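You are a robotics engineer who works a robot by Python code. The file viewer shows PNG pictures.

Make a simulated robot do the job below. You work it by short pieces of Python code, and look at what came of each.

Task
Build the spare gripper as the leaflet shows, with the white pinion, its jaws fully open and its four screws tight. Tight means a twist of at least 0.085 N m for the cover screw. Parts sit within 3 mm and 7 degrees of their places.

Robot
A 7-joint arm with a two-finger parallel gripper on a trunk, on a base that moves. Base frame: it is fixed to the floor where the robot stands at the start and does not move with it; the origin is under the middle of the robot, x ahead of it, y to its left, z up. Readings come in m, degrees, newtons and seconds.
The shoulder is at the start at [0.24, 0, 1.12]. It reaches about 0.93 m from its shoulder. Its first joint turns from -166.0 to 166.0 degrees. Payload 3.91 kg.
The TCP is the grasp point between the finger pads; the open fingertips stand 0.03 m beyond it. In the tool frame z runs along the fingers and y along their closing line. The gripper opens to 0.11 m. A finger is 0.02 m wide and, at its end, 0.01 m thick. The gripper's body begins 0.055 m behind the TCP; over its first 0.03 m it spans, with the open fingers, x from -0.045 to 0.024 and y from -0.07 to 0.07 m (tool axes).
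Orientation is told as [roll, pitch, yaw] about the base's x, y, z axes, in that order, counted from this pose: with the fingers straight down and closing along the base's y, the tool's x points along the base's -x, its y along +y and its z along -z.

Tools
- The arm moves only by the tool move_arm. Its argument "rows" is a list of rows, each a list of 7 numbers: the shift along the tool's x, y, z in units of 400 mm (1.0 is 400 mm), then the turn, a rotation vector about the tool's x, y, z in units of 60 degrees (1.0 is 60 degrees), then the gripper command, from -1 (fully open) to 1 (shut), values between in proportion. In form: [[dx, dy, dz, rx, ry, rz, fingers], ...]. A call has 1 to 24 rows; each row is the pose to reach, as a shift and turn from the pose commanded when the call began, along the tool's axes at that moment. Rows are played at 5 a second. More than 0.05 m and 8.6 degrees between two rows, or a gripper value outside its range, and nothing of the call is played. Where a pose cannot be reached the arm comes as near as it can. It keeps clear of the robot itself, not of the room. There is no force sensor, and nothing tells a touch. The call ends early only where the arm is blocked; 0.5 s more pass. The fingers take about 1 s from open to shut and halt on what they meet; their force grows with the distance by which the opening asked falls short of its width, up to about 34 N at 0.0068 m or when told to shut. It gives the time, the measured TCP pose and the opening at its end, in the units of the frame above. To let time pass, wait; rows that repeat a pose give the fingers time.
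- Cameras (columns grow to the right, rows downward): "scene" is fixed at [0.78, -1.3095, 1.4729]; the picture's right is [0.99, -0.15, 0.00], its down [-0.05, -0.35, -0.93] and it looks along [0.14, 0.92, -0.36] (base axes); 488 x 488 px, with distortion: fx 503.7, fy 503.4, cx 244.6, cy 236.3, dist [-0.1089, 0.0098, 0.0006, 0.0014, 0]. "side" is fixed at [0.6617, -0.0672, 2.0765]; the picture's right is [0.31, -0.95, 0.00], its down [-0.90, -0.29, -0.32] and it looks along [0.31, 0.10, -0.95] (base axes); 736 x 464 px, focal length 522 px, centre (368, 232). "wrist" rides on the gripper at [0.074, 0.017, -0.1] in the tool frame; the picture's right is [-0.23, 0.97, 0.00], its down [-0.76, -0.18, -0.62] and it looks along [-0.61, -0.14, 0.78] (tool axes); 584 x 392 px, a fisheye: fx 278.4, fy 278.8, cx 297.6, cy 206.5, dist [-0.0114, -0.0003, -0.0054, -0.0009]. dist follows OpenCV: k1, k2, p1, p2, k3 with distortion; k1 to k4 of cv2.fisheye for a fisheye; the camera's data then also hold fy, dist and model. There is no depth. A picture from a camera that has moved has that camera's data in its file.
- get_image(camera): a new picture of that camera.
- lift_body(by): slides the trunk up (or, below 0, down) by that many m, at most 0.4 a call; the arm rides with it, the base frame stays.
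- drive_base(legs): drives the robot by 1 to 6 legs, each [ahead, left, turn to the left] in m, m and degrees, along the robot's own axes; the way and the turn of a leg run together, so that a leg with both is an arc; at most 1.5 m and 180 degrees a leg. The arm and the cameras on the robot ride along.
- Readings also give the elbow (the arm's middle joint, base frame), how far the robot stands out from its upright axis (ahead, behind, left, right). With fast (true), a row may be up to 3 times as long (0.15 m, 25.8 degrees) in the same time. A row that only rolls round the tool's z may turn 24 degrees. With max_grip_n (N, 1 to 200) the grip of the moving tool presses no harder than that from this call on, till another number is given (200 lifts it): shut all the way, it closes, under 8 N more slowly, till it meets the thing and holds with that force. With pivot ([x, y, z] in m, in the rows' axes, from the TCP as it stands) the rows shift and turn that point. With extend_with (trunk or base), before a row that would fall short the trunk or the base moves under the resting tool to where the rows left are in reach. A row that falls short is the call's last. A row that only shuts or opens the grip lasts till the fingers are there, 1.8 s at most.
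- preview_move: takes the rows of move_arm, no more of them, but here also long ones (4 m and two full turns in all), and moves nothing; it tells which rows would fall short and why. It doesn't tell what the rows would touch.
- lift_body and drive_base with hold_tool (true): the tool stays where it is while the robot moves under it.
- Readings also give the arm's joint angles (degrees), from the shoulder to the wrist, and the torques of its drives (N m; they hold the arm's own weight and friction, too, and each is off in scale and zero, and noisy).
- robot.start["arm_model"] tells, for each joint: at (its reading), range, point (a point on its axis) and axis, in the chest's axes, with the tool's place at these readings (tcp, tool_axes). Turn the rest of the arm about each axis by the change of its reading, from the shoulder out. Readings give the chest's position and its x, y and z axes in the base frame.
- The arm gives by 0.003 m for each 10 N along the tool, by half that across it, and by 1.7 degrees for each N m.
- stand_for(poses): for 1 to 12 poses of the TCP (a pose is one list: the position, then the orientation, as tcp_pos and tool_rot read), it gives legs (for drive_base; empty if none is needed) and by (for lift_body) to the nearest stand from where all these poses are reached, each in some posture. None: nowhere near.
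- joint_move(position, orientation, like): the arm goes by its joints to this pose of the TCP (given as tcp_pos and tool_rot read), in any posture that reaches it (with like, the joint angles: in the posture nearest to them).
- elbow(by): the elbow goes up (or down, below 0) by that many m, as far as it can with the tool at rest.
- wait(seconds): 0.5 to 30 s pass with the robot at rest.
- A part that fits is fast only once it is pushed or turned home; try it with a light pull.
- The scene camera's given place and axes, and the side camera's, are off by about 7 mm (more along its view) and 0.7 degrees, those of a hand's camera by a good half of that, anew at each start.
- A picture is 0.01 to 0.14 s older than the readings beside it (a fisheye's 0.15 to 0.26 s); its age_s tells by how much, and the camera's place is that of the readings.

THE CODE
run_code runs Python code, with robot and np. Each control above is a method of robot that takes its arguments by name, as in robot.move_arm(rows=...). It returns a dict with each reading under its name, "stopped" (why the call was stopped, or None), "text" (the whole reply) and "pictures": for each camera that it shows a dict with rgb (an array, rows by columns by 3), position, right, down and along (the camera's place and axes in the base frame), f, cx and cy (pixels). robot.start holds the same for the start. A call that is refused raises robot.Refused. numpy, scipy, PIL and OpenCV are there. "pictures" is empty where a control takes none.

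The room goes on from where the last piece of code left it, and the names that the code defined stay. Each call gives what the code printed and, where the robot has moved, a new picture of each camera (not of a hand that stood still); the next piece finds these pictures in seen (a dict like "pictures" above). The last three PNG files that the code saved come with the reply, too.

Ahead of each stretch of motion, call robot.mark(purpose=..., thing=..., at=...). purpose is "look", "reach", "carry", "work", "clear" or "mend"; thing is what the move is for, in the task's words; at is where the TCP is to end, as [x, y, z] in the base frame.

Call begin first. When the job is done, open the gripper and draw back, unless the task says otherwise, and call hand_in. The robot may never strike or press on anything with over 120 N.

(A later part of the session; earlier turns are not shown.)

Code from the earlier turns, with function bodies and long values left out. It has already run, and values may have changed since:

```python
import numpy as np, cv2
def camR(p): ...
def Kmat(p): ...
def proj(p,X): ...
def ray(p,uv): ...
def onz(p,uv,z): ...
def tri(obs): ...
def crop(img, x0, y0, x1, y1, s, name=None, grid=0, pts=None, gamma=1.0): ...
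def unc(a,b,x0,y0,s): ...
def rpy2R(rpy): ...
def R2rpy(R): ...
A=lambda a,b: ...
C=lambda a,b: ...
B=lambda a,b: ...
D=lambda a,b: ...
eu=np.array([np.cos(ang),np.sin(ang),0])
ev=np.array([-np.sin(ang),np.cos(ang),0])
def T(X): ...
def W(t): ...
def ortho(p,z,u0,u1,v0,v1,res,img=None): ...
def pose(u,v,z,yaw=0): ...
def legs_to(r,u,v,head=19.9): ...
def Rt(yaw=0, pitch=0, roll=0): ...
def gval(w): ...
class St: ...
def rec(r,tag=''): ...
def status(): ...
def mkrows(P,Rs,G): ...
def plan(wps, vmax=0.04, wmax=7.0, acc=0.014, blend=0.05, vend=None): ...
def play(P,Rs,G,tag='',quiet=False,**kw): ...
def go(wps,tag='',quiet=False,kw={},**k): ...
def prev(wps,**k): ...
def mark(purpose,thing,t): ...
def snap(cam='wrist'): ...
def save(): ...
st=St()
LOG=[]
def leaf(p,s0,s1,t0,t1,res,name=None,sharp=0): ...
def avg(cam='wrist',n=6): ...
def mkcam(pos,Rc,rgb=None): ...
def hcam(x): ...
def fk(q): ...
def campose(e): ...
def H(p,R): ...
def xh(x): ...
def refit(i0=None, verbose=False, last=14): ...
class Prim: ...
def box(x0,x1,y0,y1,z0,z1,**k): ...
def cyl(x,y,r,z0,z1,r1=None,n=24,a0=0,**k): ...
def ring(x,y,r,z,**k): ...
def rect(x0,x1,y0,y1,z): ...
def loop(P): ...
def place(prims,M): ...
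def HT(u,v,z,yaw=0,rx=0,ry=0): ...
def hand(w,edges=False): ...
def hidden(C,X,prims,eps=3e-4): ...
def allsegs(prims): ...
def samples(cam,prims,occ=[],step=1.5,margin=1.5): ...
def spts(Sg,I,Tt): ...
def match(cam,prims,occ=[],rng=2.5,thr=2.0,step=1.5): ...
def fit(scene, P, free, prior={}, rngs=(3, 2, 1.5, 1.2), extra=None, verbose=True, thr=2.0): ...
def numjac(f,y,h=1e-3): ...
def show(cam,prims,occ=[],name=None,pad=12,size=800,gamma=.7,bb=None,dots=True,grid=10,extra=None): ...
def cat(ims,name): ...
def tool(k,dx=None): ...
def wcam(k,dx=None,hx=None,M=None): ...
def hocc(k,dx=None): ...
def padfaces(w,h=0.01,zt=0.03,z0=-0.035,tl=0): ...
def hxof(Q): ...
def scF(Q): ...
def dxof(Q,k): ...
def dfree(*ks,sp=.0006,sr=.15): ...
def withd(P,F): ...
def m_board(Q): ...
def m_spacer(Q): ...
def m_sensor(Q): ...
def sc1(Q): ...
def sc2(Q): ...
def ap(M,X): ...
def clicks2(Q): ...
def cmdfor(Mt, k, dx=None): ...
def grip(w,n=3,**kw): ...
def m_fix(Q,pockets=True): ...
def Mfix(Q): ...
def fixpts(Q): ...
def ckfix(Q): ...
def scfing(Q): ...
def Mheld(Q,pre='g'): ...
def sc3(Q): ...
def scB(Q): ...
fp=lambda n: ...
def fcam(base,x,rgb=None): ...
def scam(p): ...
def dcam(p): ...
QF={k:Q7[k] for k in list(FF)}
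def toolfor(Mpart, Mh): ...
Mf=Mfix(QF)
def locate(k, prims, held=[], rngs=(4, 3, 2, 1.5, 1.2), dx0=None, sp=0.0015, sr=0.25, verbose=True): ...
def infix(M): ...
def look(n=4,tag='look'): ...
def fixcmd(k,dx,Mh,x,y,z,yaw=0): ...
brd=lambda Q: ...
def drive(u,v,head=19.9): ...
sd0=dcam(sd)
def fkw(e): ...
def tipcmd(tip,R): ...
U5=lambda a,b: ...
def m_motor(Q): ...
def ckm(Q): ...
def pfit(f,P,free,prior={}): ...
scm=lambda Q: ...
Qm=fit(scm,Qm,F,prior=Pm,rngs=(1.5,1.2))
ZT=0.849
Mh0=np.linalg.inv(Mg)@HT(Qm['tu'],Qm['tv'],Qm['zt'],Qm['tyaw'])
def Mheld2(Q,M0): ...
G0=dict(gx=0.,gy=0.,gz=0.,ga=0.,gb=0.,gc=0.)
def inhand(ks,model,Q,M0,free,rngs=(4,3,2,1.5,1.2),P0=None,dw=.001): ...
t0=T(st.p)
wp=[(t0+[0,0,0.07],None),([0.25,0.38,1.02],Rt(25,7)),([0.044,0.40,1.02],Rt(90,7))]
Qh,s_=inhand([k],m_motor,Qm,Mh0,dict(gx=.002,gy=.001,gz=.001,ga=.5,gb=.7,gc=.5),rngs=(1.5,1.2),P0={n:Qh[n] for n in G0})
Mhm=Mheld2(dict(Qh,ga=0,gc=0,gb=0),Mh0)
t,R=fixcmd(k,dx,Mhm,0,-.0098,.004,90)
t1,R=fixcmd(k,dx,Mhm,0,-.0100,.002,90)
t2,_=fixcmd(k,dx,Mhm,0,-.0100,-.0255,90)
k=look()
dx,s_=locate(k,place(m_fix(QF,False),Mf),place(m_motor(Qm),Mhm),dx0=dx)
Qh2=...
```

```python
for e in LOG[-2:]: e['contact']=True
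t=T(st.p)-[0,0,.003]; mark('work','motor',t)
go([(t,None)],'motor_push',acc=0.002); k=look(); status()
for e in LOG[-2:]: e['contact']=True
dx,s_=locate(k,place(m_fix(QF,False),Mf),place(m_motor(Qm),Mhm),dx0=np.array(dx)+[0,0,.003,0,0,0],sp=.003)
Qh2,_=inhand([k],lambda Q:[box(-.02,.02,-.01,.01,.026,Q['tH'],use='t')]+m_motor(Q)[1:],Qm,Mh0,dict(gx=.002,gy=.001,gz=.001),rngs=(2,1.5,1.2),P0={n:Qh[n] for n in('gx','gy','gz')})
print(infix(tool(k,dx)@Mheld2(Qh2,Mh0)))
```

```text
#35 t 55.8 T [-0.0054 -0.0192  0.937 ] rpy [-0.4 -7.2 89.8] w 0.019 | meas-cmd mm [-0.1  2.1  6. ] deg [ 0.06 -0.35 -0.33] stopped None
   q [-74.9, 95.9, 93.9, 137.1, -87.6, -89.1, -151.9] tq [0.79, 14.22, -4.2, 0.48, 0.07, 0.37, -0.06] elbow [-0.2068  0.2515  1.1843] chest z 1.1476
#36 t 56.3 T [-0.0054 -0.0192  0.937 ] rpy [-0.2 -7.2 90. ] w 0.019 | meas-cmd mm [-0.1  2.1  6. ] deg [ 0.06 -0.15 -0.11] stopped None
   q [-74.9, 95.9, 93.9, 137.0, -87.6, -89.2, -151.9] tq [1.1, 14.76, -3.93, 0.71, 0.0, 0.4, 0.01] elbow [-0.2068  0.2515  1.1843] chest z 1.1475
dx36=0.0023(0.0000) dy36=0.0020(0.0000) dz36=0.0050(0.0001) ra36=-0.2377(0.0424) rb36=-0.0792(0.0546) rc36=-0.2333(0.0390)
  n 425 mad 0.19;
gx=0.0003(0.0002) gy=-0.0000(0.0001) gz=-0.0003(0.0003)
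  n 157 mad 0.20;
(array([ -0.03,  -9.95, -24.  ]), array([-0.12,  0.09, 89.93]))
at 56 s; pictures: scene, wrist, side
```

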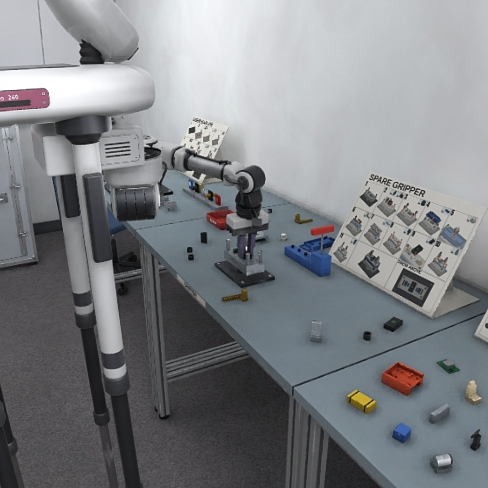

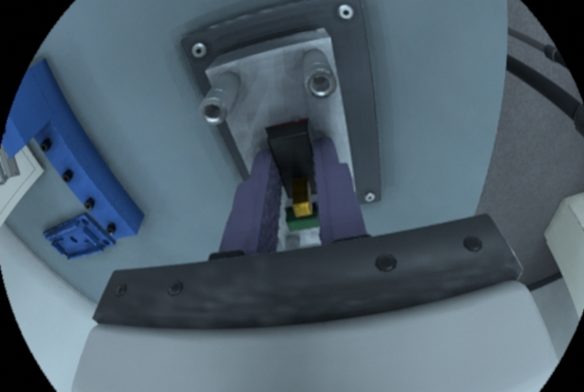

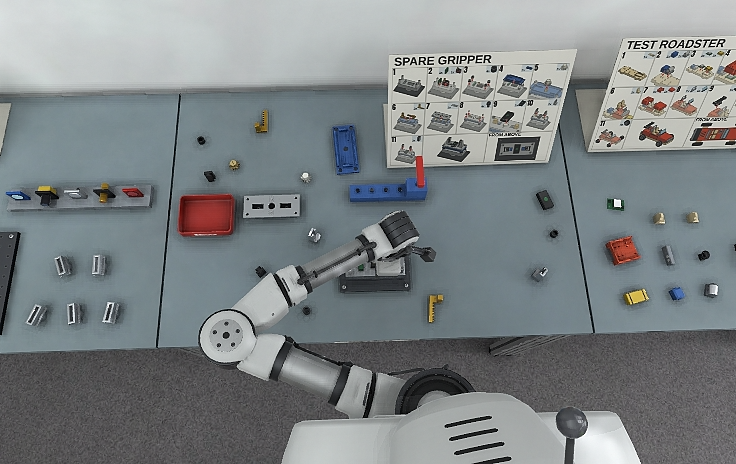

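```python
QF['fu']-=.0017; QF['fv']-=.0013; QF['fz']-=.0008; Mf=Mfix(QF); print(QF)
def release(w,unload=0.0,n=2):
    p=st.p+np.array([0,0,unload]); play([p]*n,[st.R]*n,[gval(w)]*n,tag='release',quiet=True); LOG[-1]['contact']=True
t0=T(st.p); mark('clear','motor',t0+[0,0,0.06])
release(0.034,0.0046,3); t0=T(st.p)
SP={'4':np.array([.0732,-.4563])}
for n,uv in(('2',(391,745)),('3',(478,772)),('1',(109,177))): SP[n]=T(onz(sd0,D(*uv),ZT+.007))[:2]
print(SP)
t=np.r_[SP['4'],ZT+.013+.045]; mark('reach','spacer',t)
go([(t0+[0,0,0.07],None),([0.04,-0.25,1.0],Rt(40)),(t+[0,0,.04],Rt(3)),(t,Rt(0))],'sp_hover'); k=look(); refit()
QS=dict(sR=.009,sr=.0059,sH=.013)
def seek(k,model,Q,u,v,yaw=0,z=None,free={},rngs=(6,4,3,2,1.5,1.2),occ=[],ks=None,prior={}):
    P={**Q,'u':u,'v':v,'yaw':yaw,'z':ZT if z is None else z}
    f=lambda Q:[(wcam(j),place(model(Q),HT(Q['u'],Q['v'],Q['z'],Q['yaw'])),hocc(j)+occ) for j in (ks or [k])]
    Qo=fit(f,P,{'u':.005,'v':.005,**free},rngs=rngs,prior=prior); return Qo,f(Qo)
Qs,s_=seek(k,m_spacer,QS,*SP['4']); Qs,s_=seek(k,m_spacer,QS,Qs['u'],Qs['v'],free=dict(sR=.001,sr=.001,sH=.002),rngs=(1.5,1.2))
show(*s_[0],name='a.png',size=800)
```

```text
{'fu': np.float64(-0.004505391144042708), 'fv': np.float64(-0.006901449323763528), 'fz': np.float64(0.9022937531334492), 'fyaw': np.float64(-0.08323972380140854), 'pa': np.float64(0.01996093911908746), 'pb': np.float64(0.06000007046601855), 'ph': np.float64(0.032332753093587886), 'pR': np.float64(0.005560745348417337), 'pr': np.float64(0.003081691265808403), 'oa': np.float64(0.04391086654450685), 'ob': np.float64(0.07394888049458533), 'oz': np.float64(-0.04105819262228631), 'oR': np.float64(0.004026972700885823), 'fW': np.float64(0.02886127546279391), 'fL': np.float64(0.06889220893931727), 'mW': np.float64(0.011197737489609335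), 'm0': np.float64(-0.031048967917883086), 'm1': np.float64(0.011361323205646031), 'kW': np.float64(0.01732767239928635), 'k0': np.float64(0.026667538580130174), 'k1': np.float64(0.03839428374020049), 'or': np.float64(0.0016795233078223102)}
{'4': array([ 0.0732, -0.4563]), '2': array([-0.0791,  0.2172]), '3': array([-0.0994,  0.1583]), '1': array([0.3599, 0.4372])}
#38 t 61.0 T [ 0.0745 -0.4543  0.9071] rpy [ 0.3 -0.3  0. ] w 0.0339 | meas-cmd mm [1.3 2.  0.1] deg [ 0.3 -0.3  0. ] stopped None
   q [-3.3, 88.8, 94.1, 91.8, -88.5, -86.1, -88.5] tq [0.19, 25.28, -8.56, 1.03, 0.06, 0.14, -0.04] elbow [ 0.0279 -0.0968  1.1392] chest z 1.1481
u=0.0737(0.0001) v=-0.4559(0.0001)
  n 98 mad 0.38;
u=0.0737(0.0002) v=-0.4559(0.0001) sR=0.0090(0.0001) sr=0.0059(0.0002) sH=0.0134(0.0004)
  n 97 mad 0.28;
at 62 s; pictures: scene, wrist, side, a.png
```

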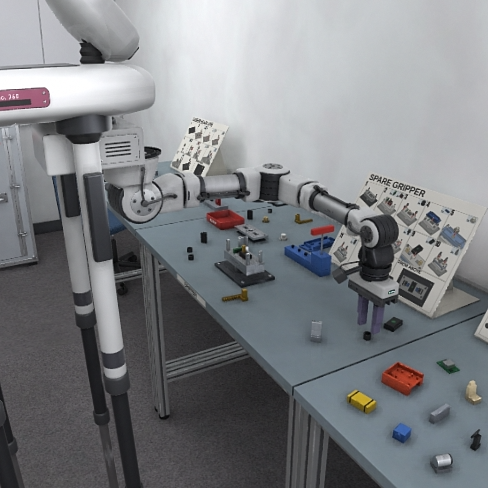

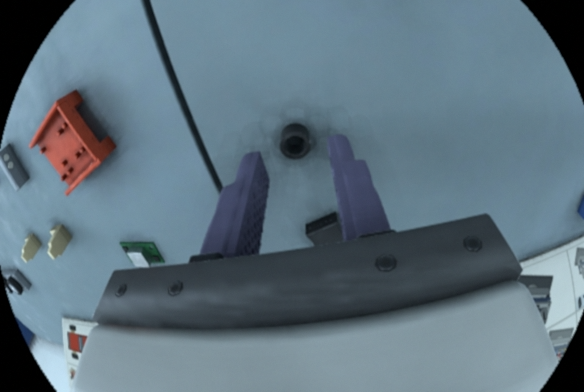

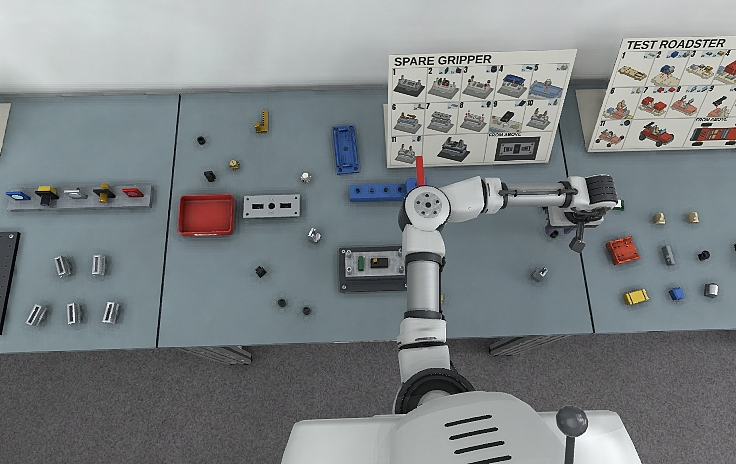

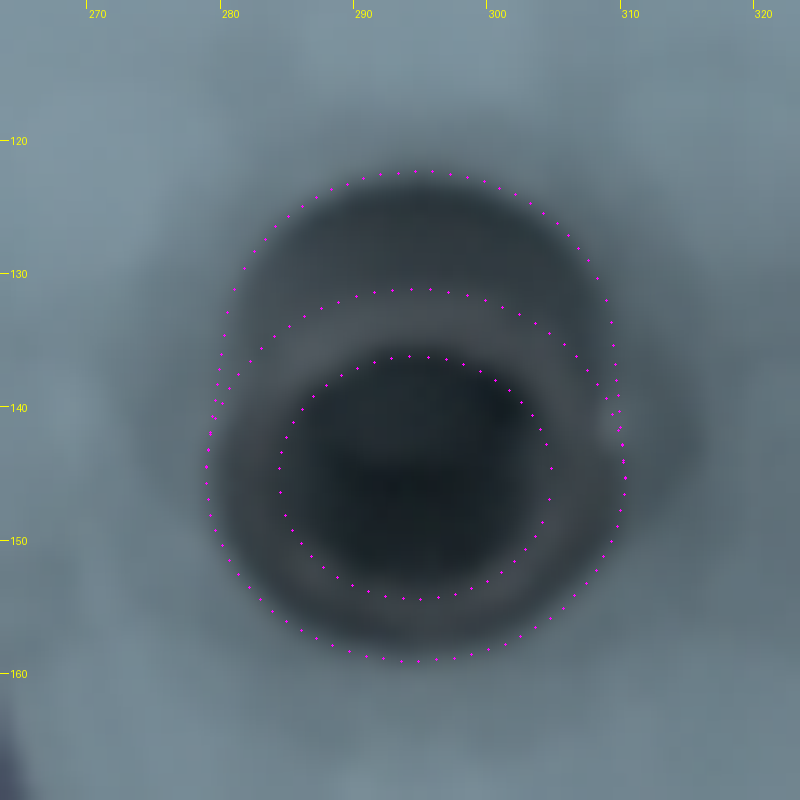

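```python
def pick(Mpart,Rg,tip,thing,k,dx=None,via=0.0,**kw):
    tg=tipcmd(tip,Rg); Mg=H(W(tg),Rg); t,R=cmdfor(Mg,k,dx); mark('reach',thing,t)
    go(([(t+[0,0,via],R)] if via else [])+[(t,R)],'down',acc=0.008,quiet=True,blend=.01); grip(None,1,**kw)
    return np.linalg.inv(Mg)@Mpart
def fixprims(): return place(m_fix(QF,False)+EXTRA,Mf)
EXTRA=[box(-.016,.016,.028,.038,0,.0113,use='t'),box(-.01,.01,-.03,.01,0,.011,use='t'),box(-.004,.004,-.004,.004,.011,.031,use='t')]
def spacer_carry(Qs,k,post,yaw0,yaw1,vias):
    Mp=HT(Qs['u'],Qs['v'],ZT,yaw0); M0=pick(Mp,Rt(yaw0),[Qs['u'],Qs['v'],ZT+.002],'spacer',k)
    t0=T(st.p); t,R=fixcmd(len(LOG)-1,None,M0,post[0],post[1],.0323+.006,yaw1)
    mark('carry','spacer',t)
    go([(t0+[0,0,.06],None)]+vias+[(t+[0,0,.02],R),(t,R)],'sp_over',blend=.04); k=look(); refit()
    Qh,s1=inhand([k],m_spacer,QS,M0,dict(gx=.002,gy=.0005))
    Mh=Mheld2(Qh,M0)
    dx,s_=locate(k,fixprims(),place(m_spacer(QS),Mh)); print(infix(tool(k,dx)@Mh))
    cat([show(*s1[0],size=700),show(s_[0],fixprims(),s_[2],size=700,bb=[180,30,420,230])],'a.png')
    return k,dx,Mh
QS=dict(sR=.009,sr=.0059,sH=.0133)
k,dx,Mh=spacer_carry(Qs,k,(.02,-.06),0,0,[([0.04,-0.3,0.985],None)])
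```

```text
#41 t 63.3 T [ 0.0733 -0.4547  0.8821] rpy [-0.2  0.   0.2] w 0.0168 | meas-cmd mm [-0.4  1.2  1.1] deg [-0.2 -0.   0.2] stopped None
   q [-3.2, 88.5, 96.2, 91.7, -88.4, -83.6, -88.6] tq [0.17, 24.78, -8.34, 1.1, -0.03, 0.04, 0.0] elbow [ 0.0282 -0.0959  1.1266] chest z 1.1387
#42 t 66.5 T [ 0.0155 -0.0664  0.9729] rpy [-0.2  0.1  0.2] w 0.0167 | meas-cmd mm [0.1 0.5 0.3] deg [-0.2   0.1   0.28] stopped None
   q [-69.4, 91.2, 84.0, 133.3, -95.2, -93.3, -64.0] tq [0.25, 18.2, -6.95, 0.75, 0.01, 0.17, -0.04] elbow [-0.1751  0.2398  1.1526] chest z 1.1417
gx=0.0009(0.0001) gy=0.0000(0.0001)
  n 88 mad 0.29;
dx43=-0.0006(0.0001) dy43=-0.0009(0.0001) dz43=-0.0005(0.0001) ra43=-0.0598(0.0668) rb43=0.2694(0.0672) rc43=0.0153(0.0332)
  n 684 mad 0.11;
(array([ 19.95, -60.9 ,  37.93]), array([-0.13,  0.29,  0.06]))
at 67 s; pictures: scene, wrist, side, a.png
```

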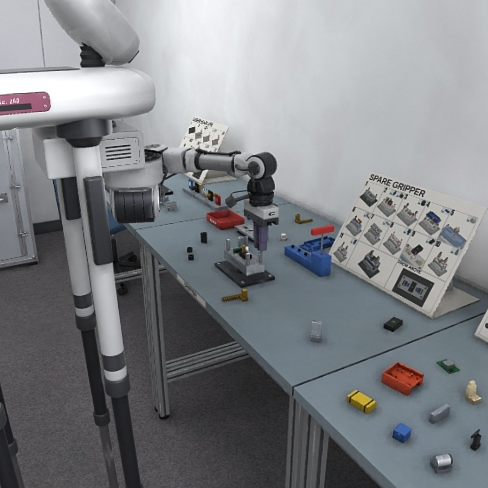

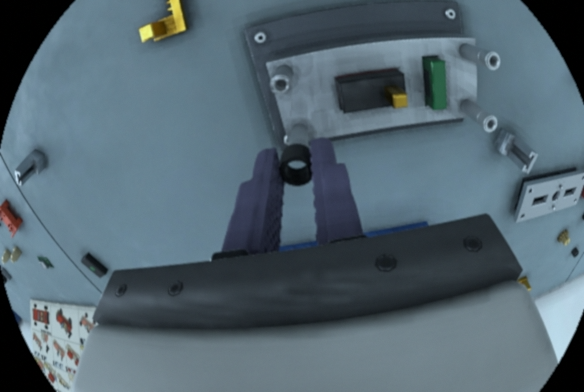

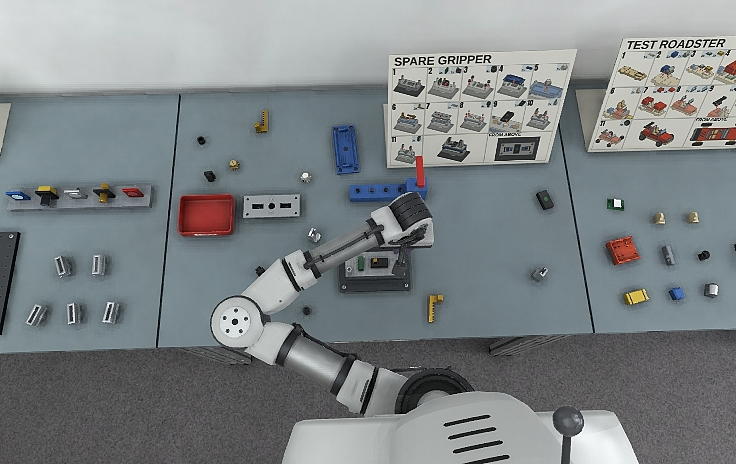

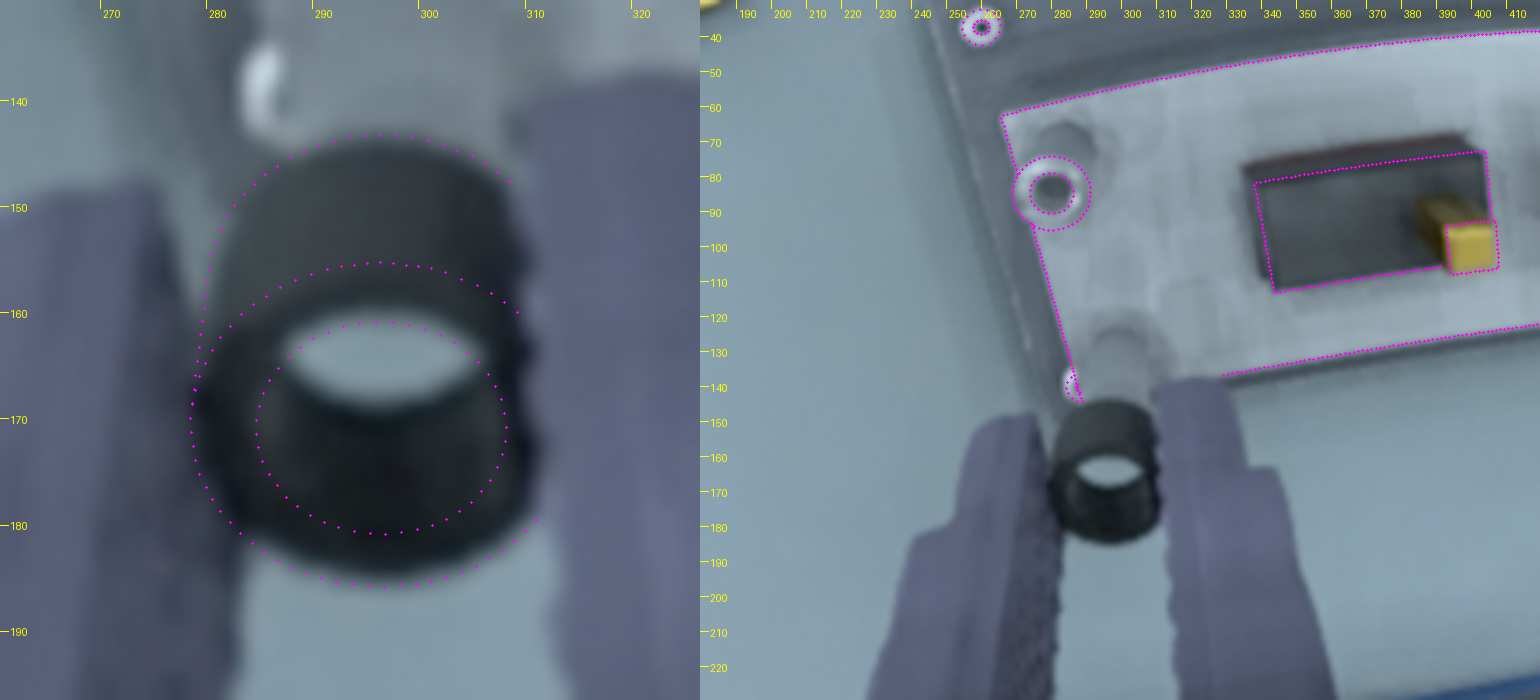

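```python
def zerr():
    e=LOG[-1]; return (e['pm'][2]+fkw(e)[0][2])/2-e['pc'][2]
def spacer_in(k,dx,Mh,post,yaw):
    z0=zerr(); c=lambda z:fixcmd(k,dx,Mh,post[0],post[1],z,yaw)
    mark('carry','spacer',c(.0005)[0])
    go([c(.035),c(.026)],'sp_start',acc=.003,vmax=.005,blend=.001); print('zerr',round((zerr()-z0)*1000,1))
    if zerr()-z0>.0028: return False
    go([c(.0005)],'sp_in',acc=.006,vmax=.012); print('zerr',round((zerr()-z0)*1000,1)); return zerr()-z0<.003
ok=spacer_in(k,dx,Mh,(.02,-.06),0); print(ok)
crop(st.r['pictures']['wrist']['rgb'] if st.r['pictures'] else snap()['rgb'],230,90,370,230,7,'a.png',gamma=.7)
```

```text
#44 t 68.1 T [ 0.0151 -0.0662  0.9621] rpy [ 0.  -0.2 -0.1] w 0.0167 | meas-cmd mm [-0.  -0.1  1.3] deg [-0.06  0.07 -0.  ] stopped None
   q [-69.6, 90.4, 85.6, 133.7, -93.2, -92.7, -63.9] tq [0.0, 16.85, -7.29, 1.35, -0.06, -0.15, 0.04] elbow [-0.1756  0.2456  1.1469] chest z 1.1417
zerr 0.6
#45 t 69.2 T [ 0.0148 -0.0655  0.9354] rpy [-0.  -0.1 -0.1] w 0.0167 | meas-cmd mm [-0.3  0.6  0.1] deg [-0.06  0.17 -0.  ] stopped None
   q [-69.6, 88.5, 89.4, 133.7, -89.2, -91.4, -63.8] tq [0.43, 16.91, -7.05, 0.93, 0.09, 0.11, -0.06] elbow [-0.1738  0.24    1.1328] chest z 1.1417
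zerr -0.2
True
at 69 s; pictures: scene, wrist, side, a.png
```

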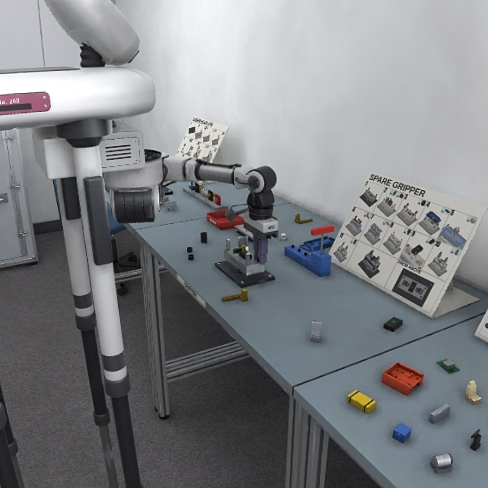

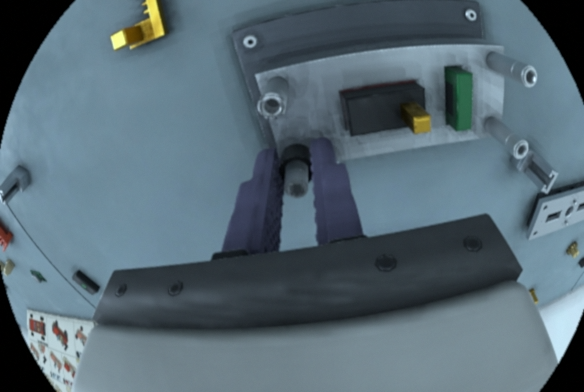

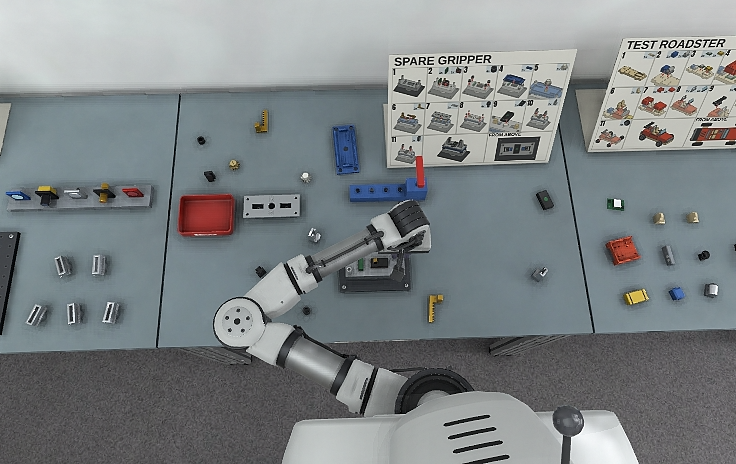

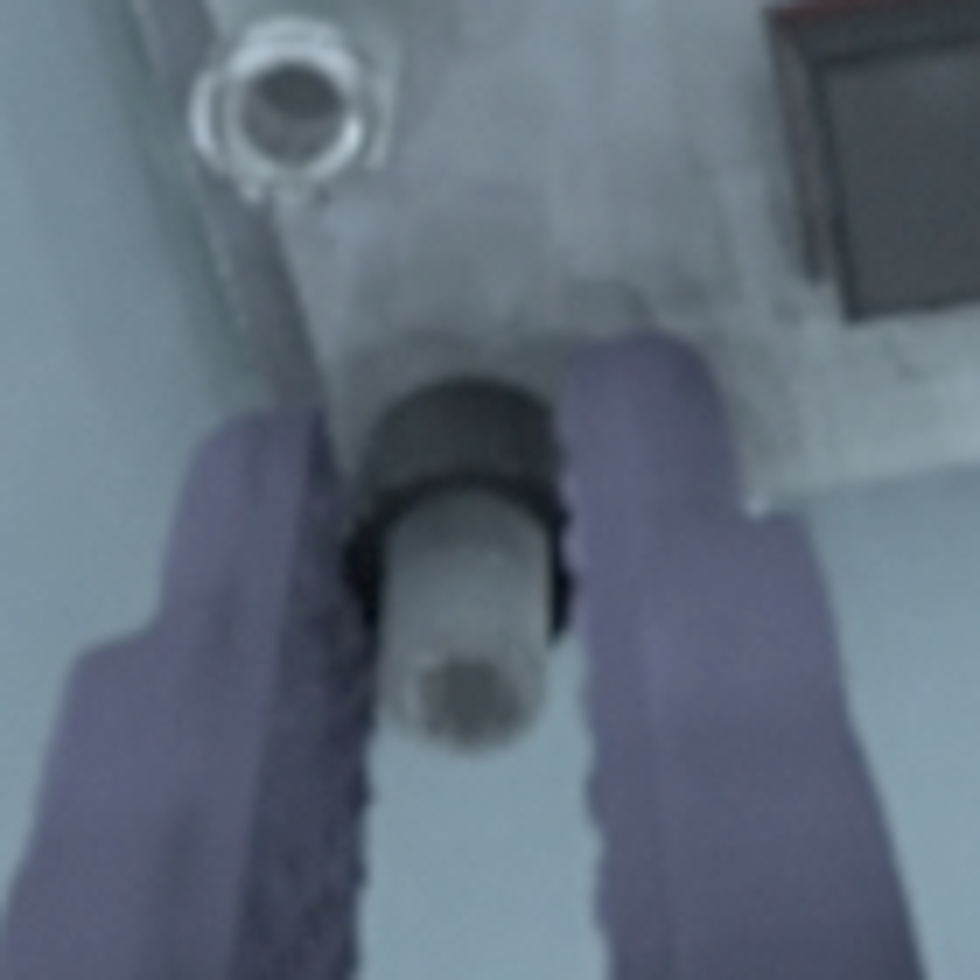

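```python
def clear_to(thing,w,up,wps,thing2,unload=0.):
    t0=T(st.p); mark('clear',thing,t0+[0,0,up]); release(w,unload,2); mark('reach',thing2,wps[-1][0])
    return go([(t0+[0,0,up],None)]+wps,'hover',blend=.02)
EXTRA.append(cyl(.02,-.06,.009,0,.013,edges=False))
t=np.r_[SP['3'],ZT+.013+.045]
clear_to('spacer',.026,.06,[([-0.06,0.10,0.99],Rt(0),.034),(t+[0,0,.03],None),(t,None)],'spacer'); k=look(); refit()
Qs,s_=seek(k,m_spacer,QS,*SP['3']); show(*s_[0],name='b.png',size=500)
```

```text
#47 t 72.9 T [-0.0983  0.1604  0.9073] rpy [-0.  -0.1 -0.1] w 0.0338 | meas-cmd mm [1.2 2.1 0.3] deg [-0.  -0.1 -0.1] stopped None
   q [-114.2, 82.4, 91.6, 135.4, -83.5, -94.2, -20.8] tq [-0.09, 16.61, -6.8, 1.41, 0.14, 0.15, -0.02] elbow [-0.4486  0.2571  1.0895] chest z 1.1381
u=-0.0996(0.0001) v=0.1573(0.0001)
  n 51 mad 0.51;
at 73 s; pictures: scene, wrist, side, b.png
```

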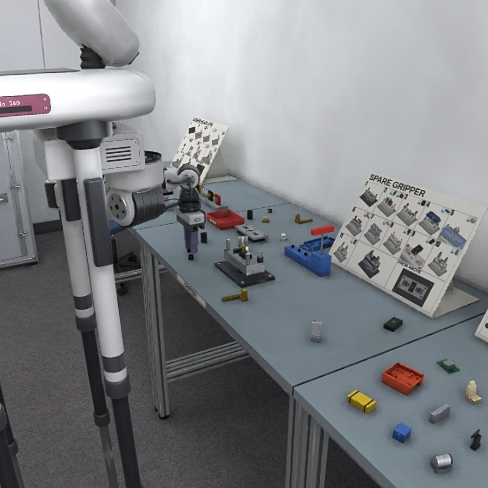

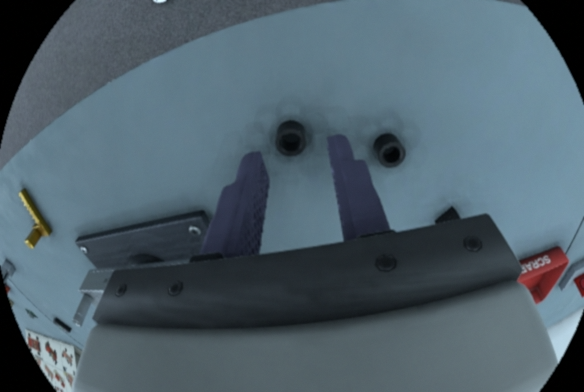

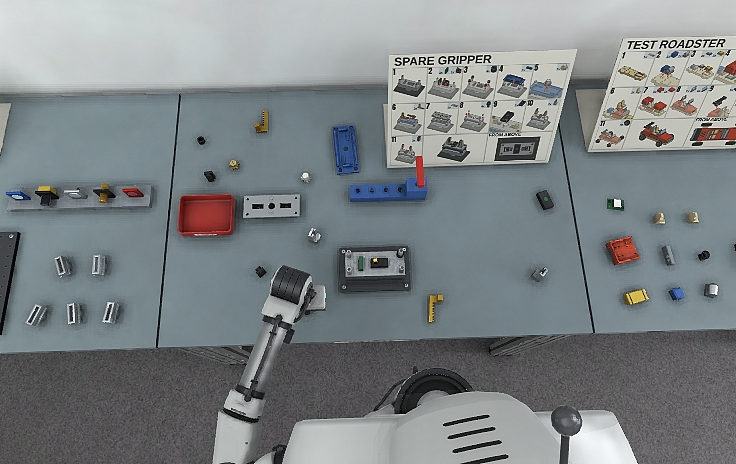

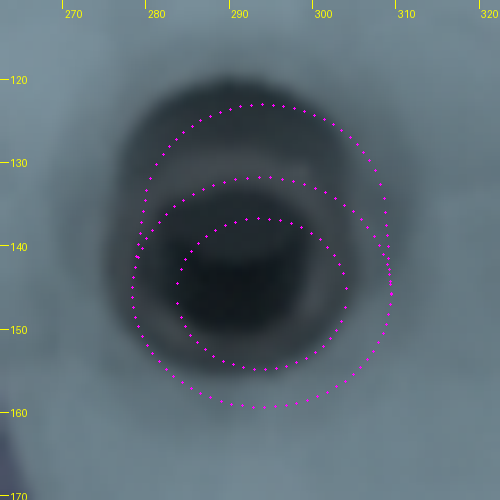

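```python
GAM[0]=1.7
def coarse(cam,prims,occ,rng=12):
    I,Tt=samples(cam,prims,occ); Sg=allsegs(prims); X=spts(Sg,I,Tt); u=proj(cam,X); d=proj(cam,spts(Sg,I,Tt+1e-3))-u; d/=np.linalg.norm(d,axis=1)[:,None]+1e-12; n=np.stack([-d[:,1],d[:,0]],1)
    im=cv2.GaussianBlur(np.asarray(cam['rgb'],np.float32),(0,0),.7); gx=cv2.Sobel(im,cv2.CV_32F,1,0)/8; gy=cv2.Sobel(im,cv2.CV_32F,0,1)/8
    o=np.arange(-rng,rng+.1,.5); OX,OY=np.meshgrid(o,o); mx=(u[None,:,0]+OX.ravel()[:,None]).astype(np.float32); my=(u[None,:,1]+OY.ravel()[:,None]).astype(np.float32)
    g=cv2.remap(gx,mx,my,cv2.INTER_LINEAR)*n[None,:,0,None]+cv2.remap(gy,mx,my,cv2.INTER_LINEAR)*n[None,:,1,None]
    s=np.minimum(np.linalg.norm(g,axis=2),30).mean(1); j=s.argmax(); sh=np.array([OX.ravel()[j],OY.ravel()[j]])
    Xc=X.mean(0); return sh,onz(cam,proj(cam,Xc)+sh,Xc[2])-Xc
seek0=seek
def seek(k,model,Q,u,v,yaw=0,z=None,free={},rngs=(2.5,2,1.5,1.2),occ=[],ks=None,prior={},rng=12):
    if rng:
        sh,d=coarse(wcam(k),place(model(Q),HT(u,v,ZT if z is None else z,yaw)),hocc(k)+occ,rng); u+=d@eu; v+=d@ev; print('coarse',sh)
    return seek0(k,model,Q,u,v,yaw,z,free,rngs,occ,ks,prior)
Qs,s_=seek(k,m_spacer,QS,*SP['3']); Q2_,s2=seek(k,m_spacer,QS,*SP['2']); SP['2']=np.array([Q2_['u'],Q2_['v']])
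cat([show(*s_[0],size=500),show(*s2[0],size=500)],'b.png')
assert abs(Qs['u']+.1015)<.002 and abs(Qs['v']-.1548)<.002
k,dx,Mh=spacer_carry(Qs,k,(-.02,-.06),0,0,[([-0.065,0.09,0.99],None)])
```

```text
coarse [-5.5 -3.5]
u=-0.1023(0.0001) v=0.1556(0.0001)
  n 96 mad 0.22;
coarse [-5.5 -3. ]
u=-0.0818(0.0001) v=0.2138(0.0001)
  n 101 mad 0.11;
#50 t 75.2 T [-0.1028  0.1565  0.8812] rpy [-0.  -0.1 -0.1] w 0.0167 | meas-cmd mm [-0.5  0.9  0.2] deg [-0.  -0.1 -0.1] stopped None
   q [-115.1, 80.5, 95.8, 135.8, -79.2, -92.6, -20.6] tq [1.01, 16.78, -6.51, 1.86, 0.07, 0.05, -0.03] elbow [-0.4519  0.2515  1.0733] chest z 1.138
#51 t 77.9 T [-0.0251 -0.067   0.9735] rpy [-0.  -0.1 -0.1] w 0.0167 | meas-cmd mm [-0.5 -0.1  0.9] deg [-0.   -0.1  -0.02] stopped None
   q [-73.1, 90.8, 83.1, 140.4, -95.8, -93.7, -67.3] tq [-0.07, 16.14, -6.18, 0.48, 0.03, 0.15, -0.07] elbow [-0.1952  0.252   1.1507] chest z 1.1423
gx=0.0008(0.0001) gy=0.0000(0.0001)
  n 82 mad 0.22;
dx52=-0.0001(0.0001) dy52=-0.0009(0.0001) dz52=-0.0010(0.0002) ra52=-0.0458(0.0834) rb52=0.1762(0.0834) rc52=-0.1835(0.0532)
  n 564 mad 0.19;
(array([-19.39, -60.59,  37.56]), array([-0.05,  0.14, -0.17]))
at 78 s; pictures: scene, wrist, side, b.png, a.png
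```

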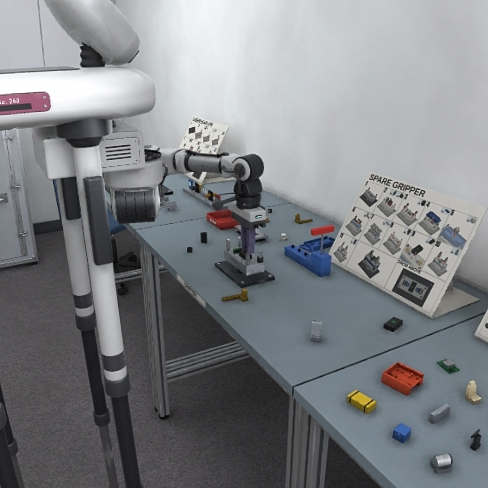

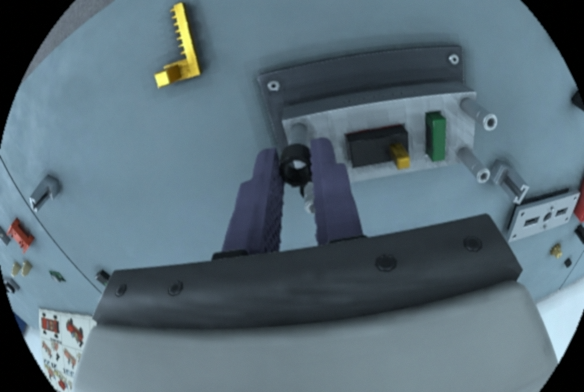

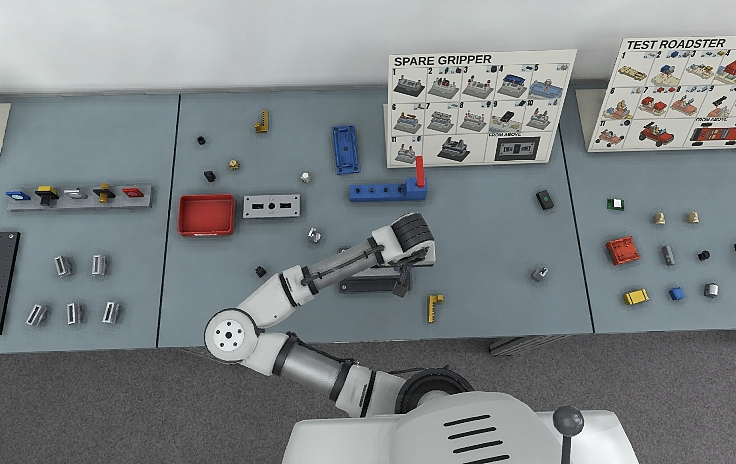

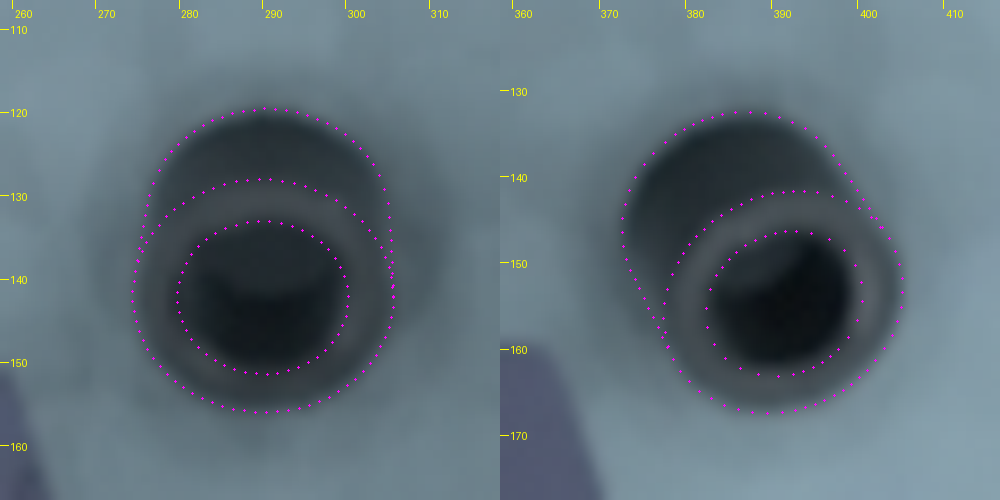

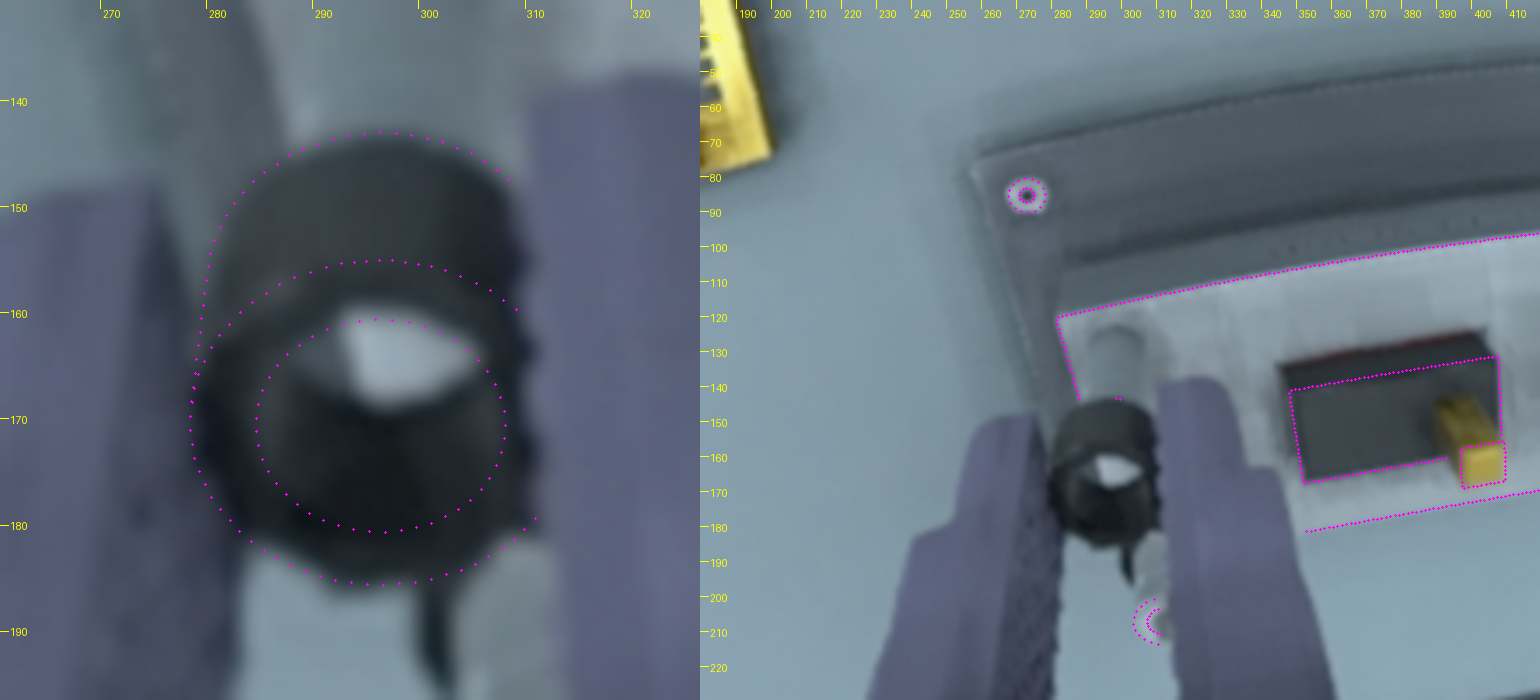

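```python
ok=spacer_in(k,dx,Mh,(-.02,-.06),0); print(ok); assert ok
crop(snap()['rgb'],230,90,370,230,4,'c.png',gamma=.7)
EXTRA.append(cyl(-.02,-.06,.009,0,.013,edges=False))
t=np.r_[SP['2'],ZT+.013+.045]
clear_to('spacer',.026,.06,[([-0.065,0.13,0.99],Rt(-30),.034),(t+[0,0,.03],Rt(-45)),(t,None)],'spacer'); k=look(); refit()
Qs,s_=seek(k,m_spacer,QS,*SP['2']); show(*s_[0],name='b.png',size=500)
assert np.hypot(Qs['u']-SP['2'][0],Qs['v']-SP['2'][1])<.003
k,dx,Mh=spacer_carry(Qs,k,(-.02,.06),-45,-45,[([-0.06,0.15,0.985],None)])
```

```text
#53 t 79.4 T [-0.0238 -0.0665  0.9612] rpy [-0.1 -0.3 -0.1] w 0.0167 | meas-cmd mm [ 1.5 -0.5 -0.1] deg [-0.15 -0.12 -0.2 ] stopped None
   q [-73.6, 90.9, 85.0, 140.8, -94.1, -92.3, -67.1] tq [0.85, 16.14, -5.61, 0.89, -0.34, -0.39, 0.0] elbow [-0.199   0.2502  1.1483] chest z 1.1399
zerr -0.6
#54 t 80.6 T [-0.0238 -0.0653  0.9359] rpy [-0.2 -0.3 -0.2] w 0.0167 | meas-cmd mm [1.5 0.7 0.1] deg [-0.25 -0.12 -0.3 ] stopped None
   q [-73.8, 88.9, 89.6, 140.9, -89.5, -90.8, -66.7] tq [-0.37, 16.44, -5.39, 0.86, -0.14, -0.94, 0.0] elbow [-0.2006  0.2505  1.1341] chest z 1.14
zerr -1.1
True
#56 t 84.6 T [-0.0811  0.2143  0.9061] rpy [  0.1   0.  -45.1] w 0.0336 | meas-cmd mm [ 0.7  0.5 -0.9] deg [ 0.07 -0.07 -0.1 ] stopped None
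   q [-113.1, 81.6, 91.6, 125.8, -82.2, -93.6, 32.5] tq [0.22, 19.02, -7.27, 2.08, 0.13, 0.13, -0.03] elbow [-0.4418  0.2573  1.0921] chest z 1.1471
coarse [ 1.5 -1. ]
u=-0.0815(0.0001) v=0.2146(0.0001)
  n 97 mad 0.20;
#59 t 87.0 T [-0.0812  0.2149  0.8817] rpy [  0.    0.1 -45. ] w 0.0167 | meas-cmd mm [0.3 0.2 0.7] deg [0.07 0.07 0.  ] stopped None
   q [-113.4, 79.8, 94.7, 125.1, -79.0, -92.1, 33.1] tq [0.81, 18.17, -7.75, 2.35, 0.01, 0.0, 0.05] elbow [-0.4393  0.2565  1.0788] chest z 1.1471
#60 t 89.2 T [-0.0258  0.0507  0.9719] rpy [ -0.1   0.1 -44.9] w 0.0167 | meas-cmd mm [-1.4 -2.4 -0.7] deg [-0.    0.14  0.18] stopped None
   q [-91.1, 87.9, 82.8, 135.6, -93.8, -96.5, 0.5] tq [-0.18, 17.18, -6.87, 0.74, 0.06, 0.1, 0.05] elbow [-0.305   0.2785  1.1337] chest z 1.1424
gx=-0.0001(0.0001) gy=0.0002(0.0001)
  n 80 mad 0.25;
dx61=-0.0004(0.0002) dy61=-0.0017(0.0001) dz61=-0.0014(0.0002) ra61=0.0345(0.0735) rb61=0.1301(0.0963) rc61=-0.0936(0.0548)
  n 270 mad 0.10;
(array([-20.57,  58.29,  36.85]), array([ -0.04,   0.12, -45.1 ]))
at 90 s; pictures: scene, wrist, side, c.png, b.png, a.png
```

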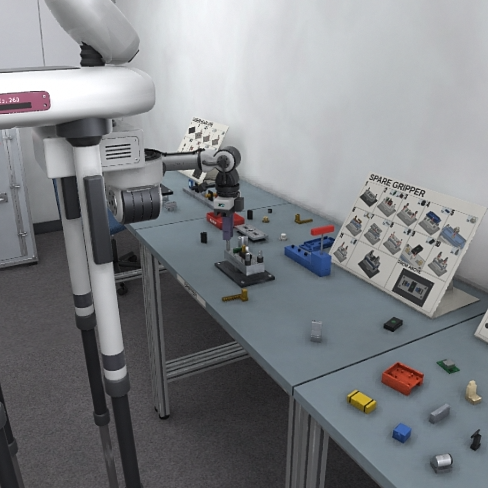

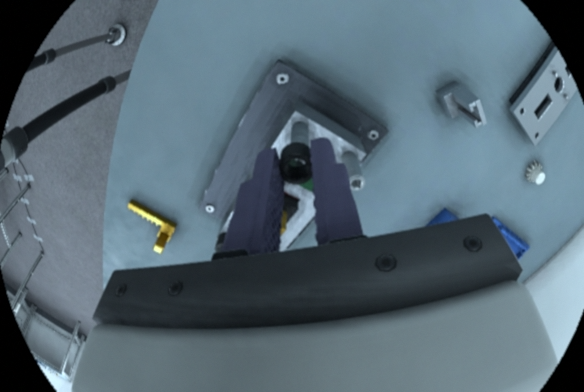

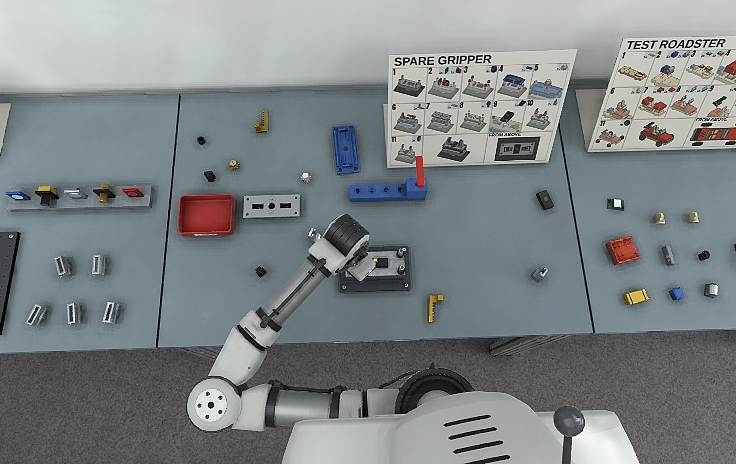

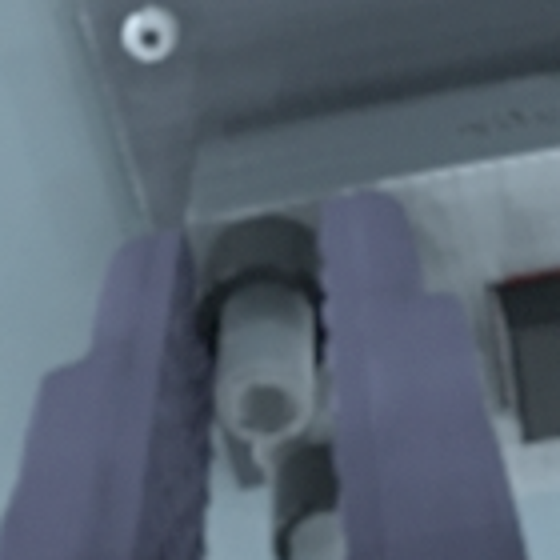

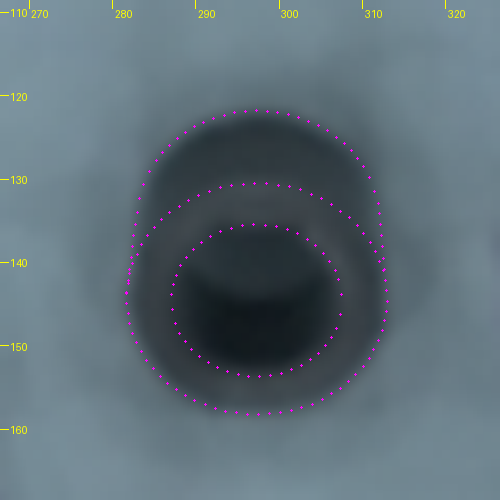

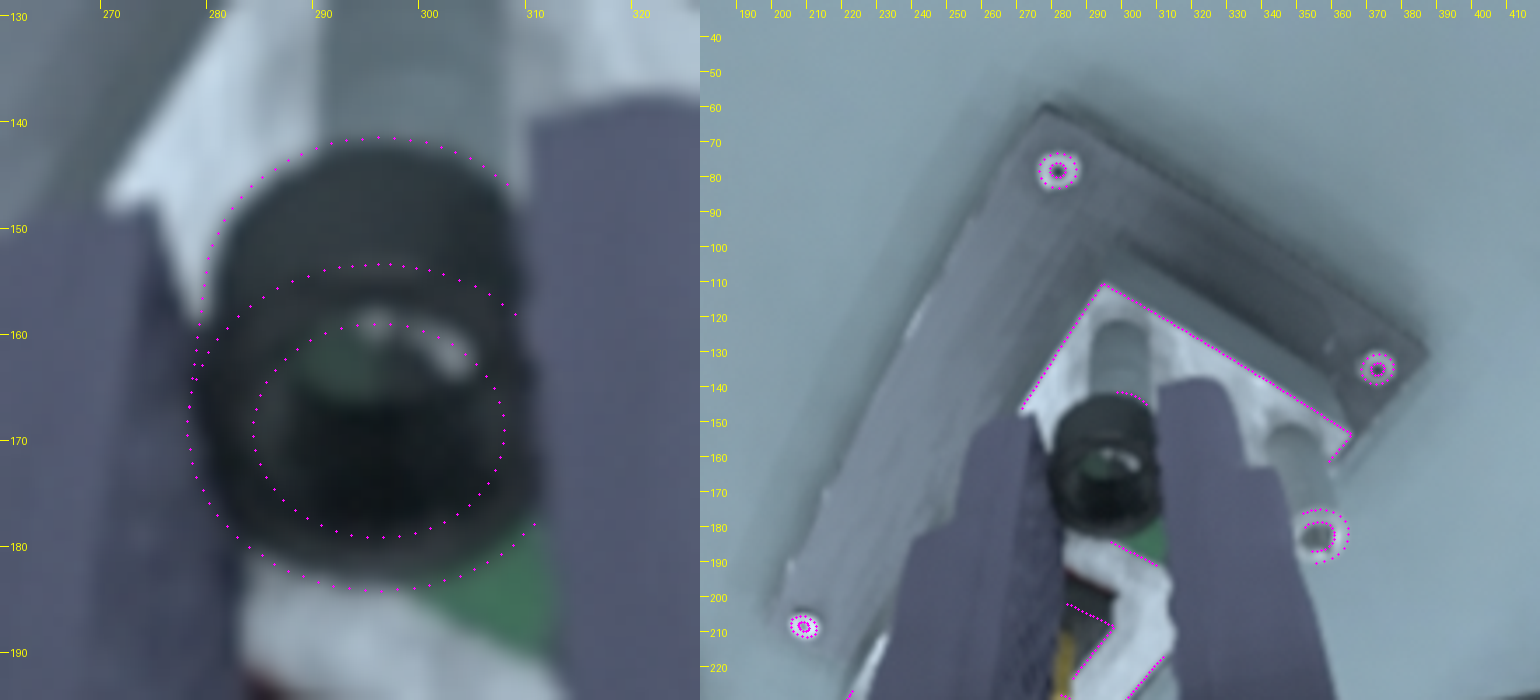

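```python
def m_posts(Q):
    o=[]
    for x in(-.02,.02):
        for y in(-.06,.06): o+=[cyl(x,y,Q['R0'],0,Q['h1'],use='bv'),cyl(x,y,Q['R0'],Q['h1'],Q['h2'],r1=Q['R1'],use='tv'),ring(x,y,Q['pr'],Q['h2'])]
    return o
Mf_old=HT(QF['fu']+.0017,QF['fv']+.0013,QF['fz']+.0008,QF['fyaw'])
vs=[(j,LOG[j]['dx']) for j in(13,15,18,32)]
f=lambda Q:[(wcam(j,d),place(m_posts(Q),Mf_old),hocc(j,d)) for j,d in vs]
Qp=fit(f,dict(R0=.0055,R1=.005,h1=.028,h2=.032,pr=.003),dict(R0=.001,R1=.001,h2=.001,pr=.001),rngs=(2,1.5,1.2))
S_=f(Qp); cat([show(*S_[0],bb=[120,130,200,230],size=900),show(*S_[0],bb=[120,130,200,230],size=900,dots=False,gamma=1)],'b.png')
cat([show(*S_[1],bb=[325,95,385,235],size=1100),show(*S_[1],bb=[325,95,385,235],size=1100,dots=False,gamma=1),show(wcam(k,dx),place(m_posts(Qp),Mf),hocc(k,dx),bb=[320,130,380,210],size=1100)],'a.png')
```

```text
R0=0.0055(0.0000) R1=0.0056(0.0000) h2=0.0323(0.0000) pr=0.0030(0.0000)
  n 332 mad 0.23;  n 355 mad 0.31;  n 295 mad 0.19;  n 169 mad 0.50;
at 90 s; pictures: b.png, a.png
```

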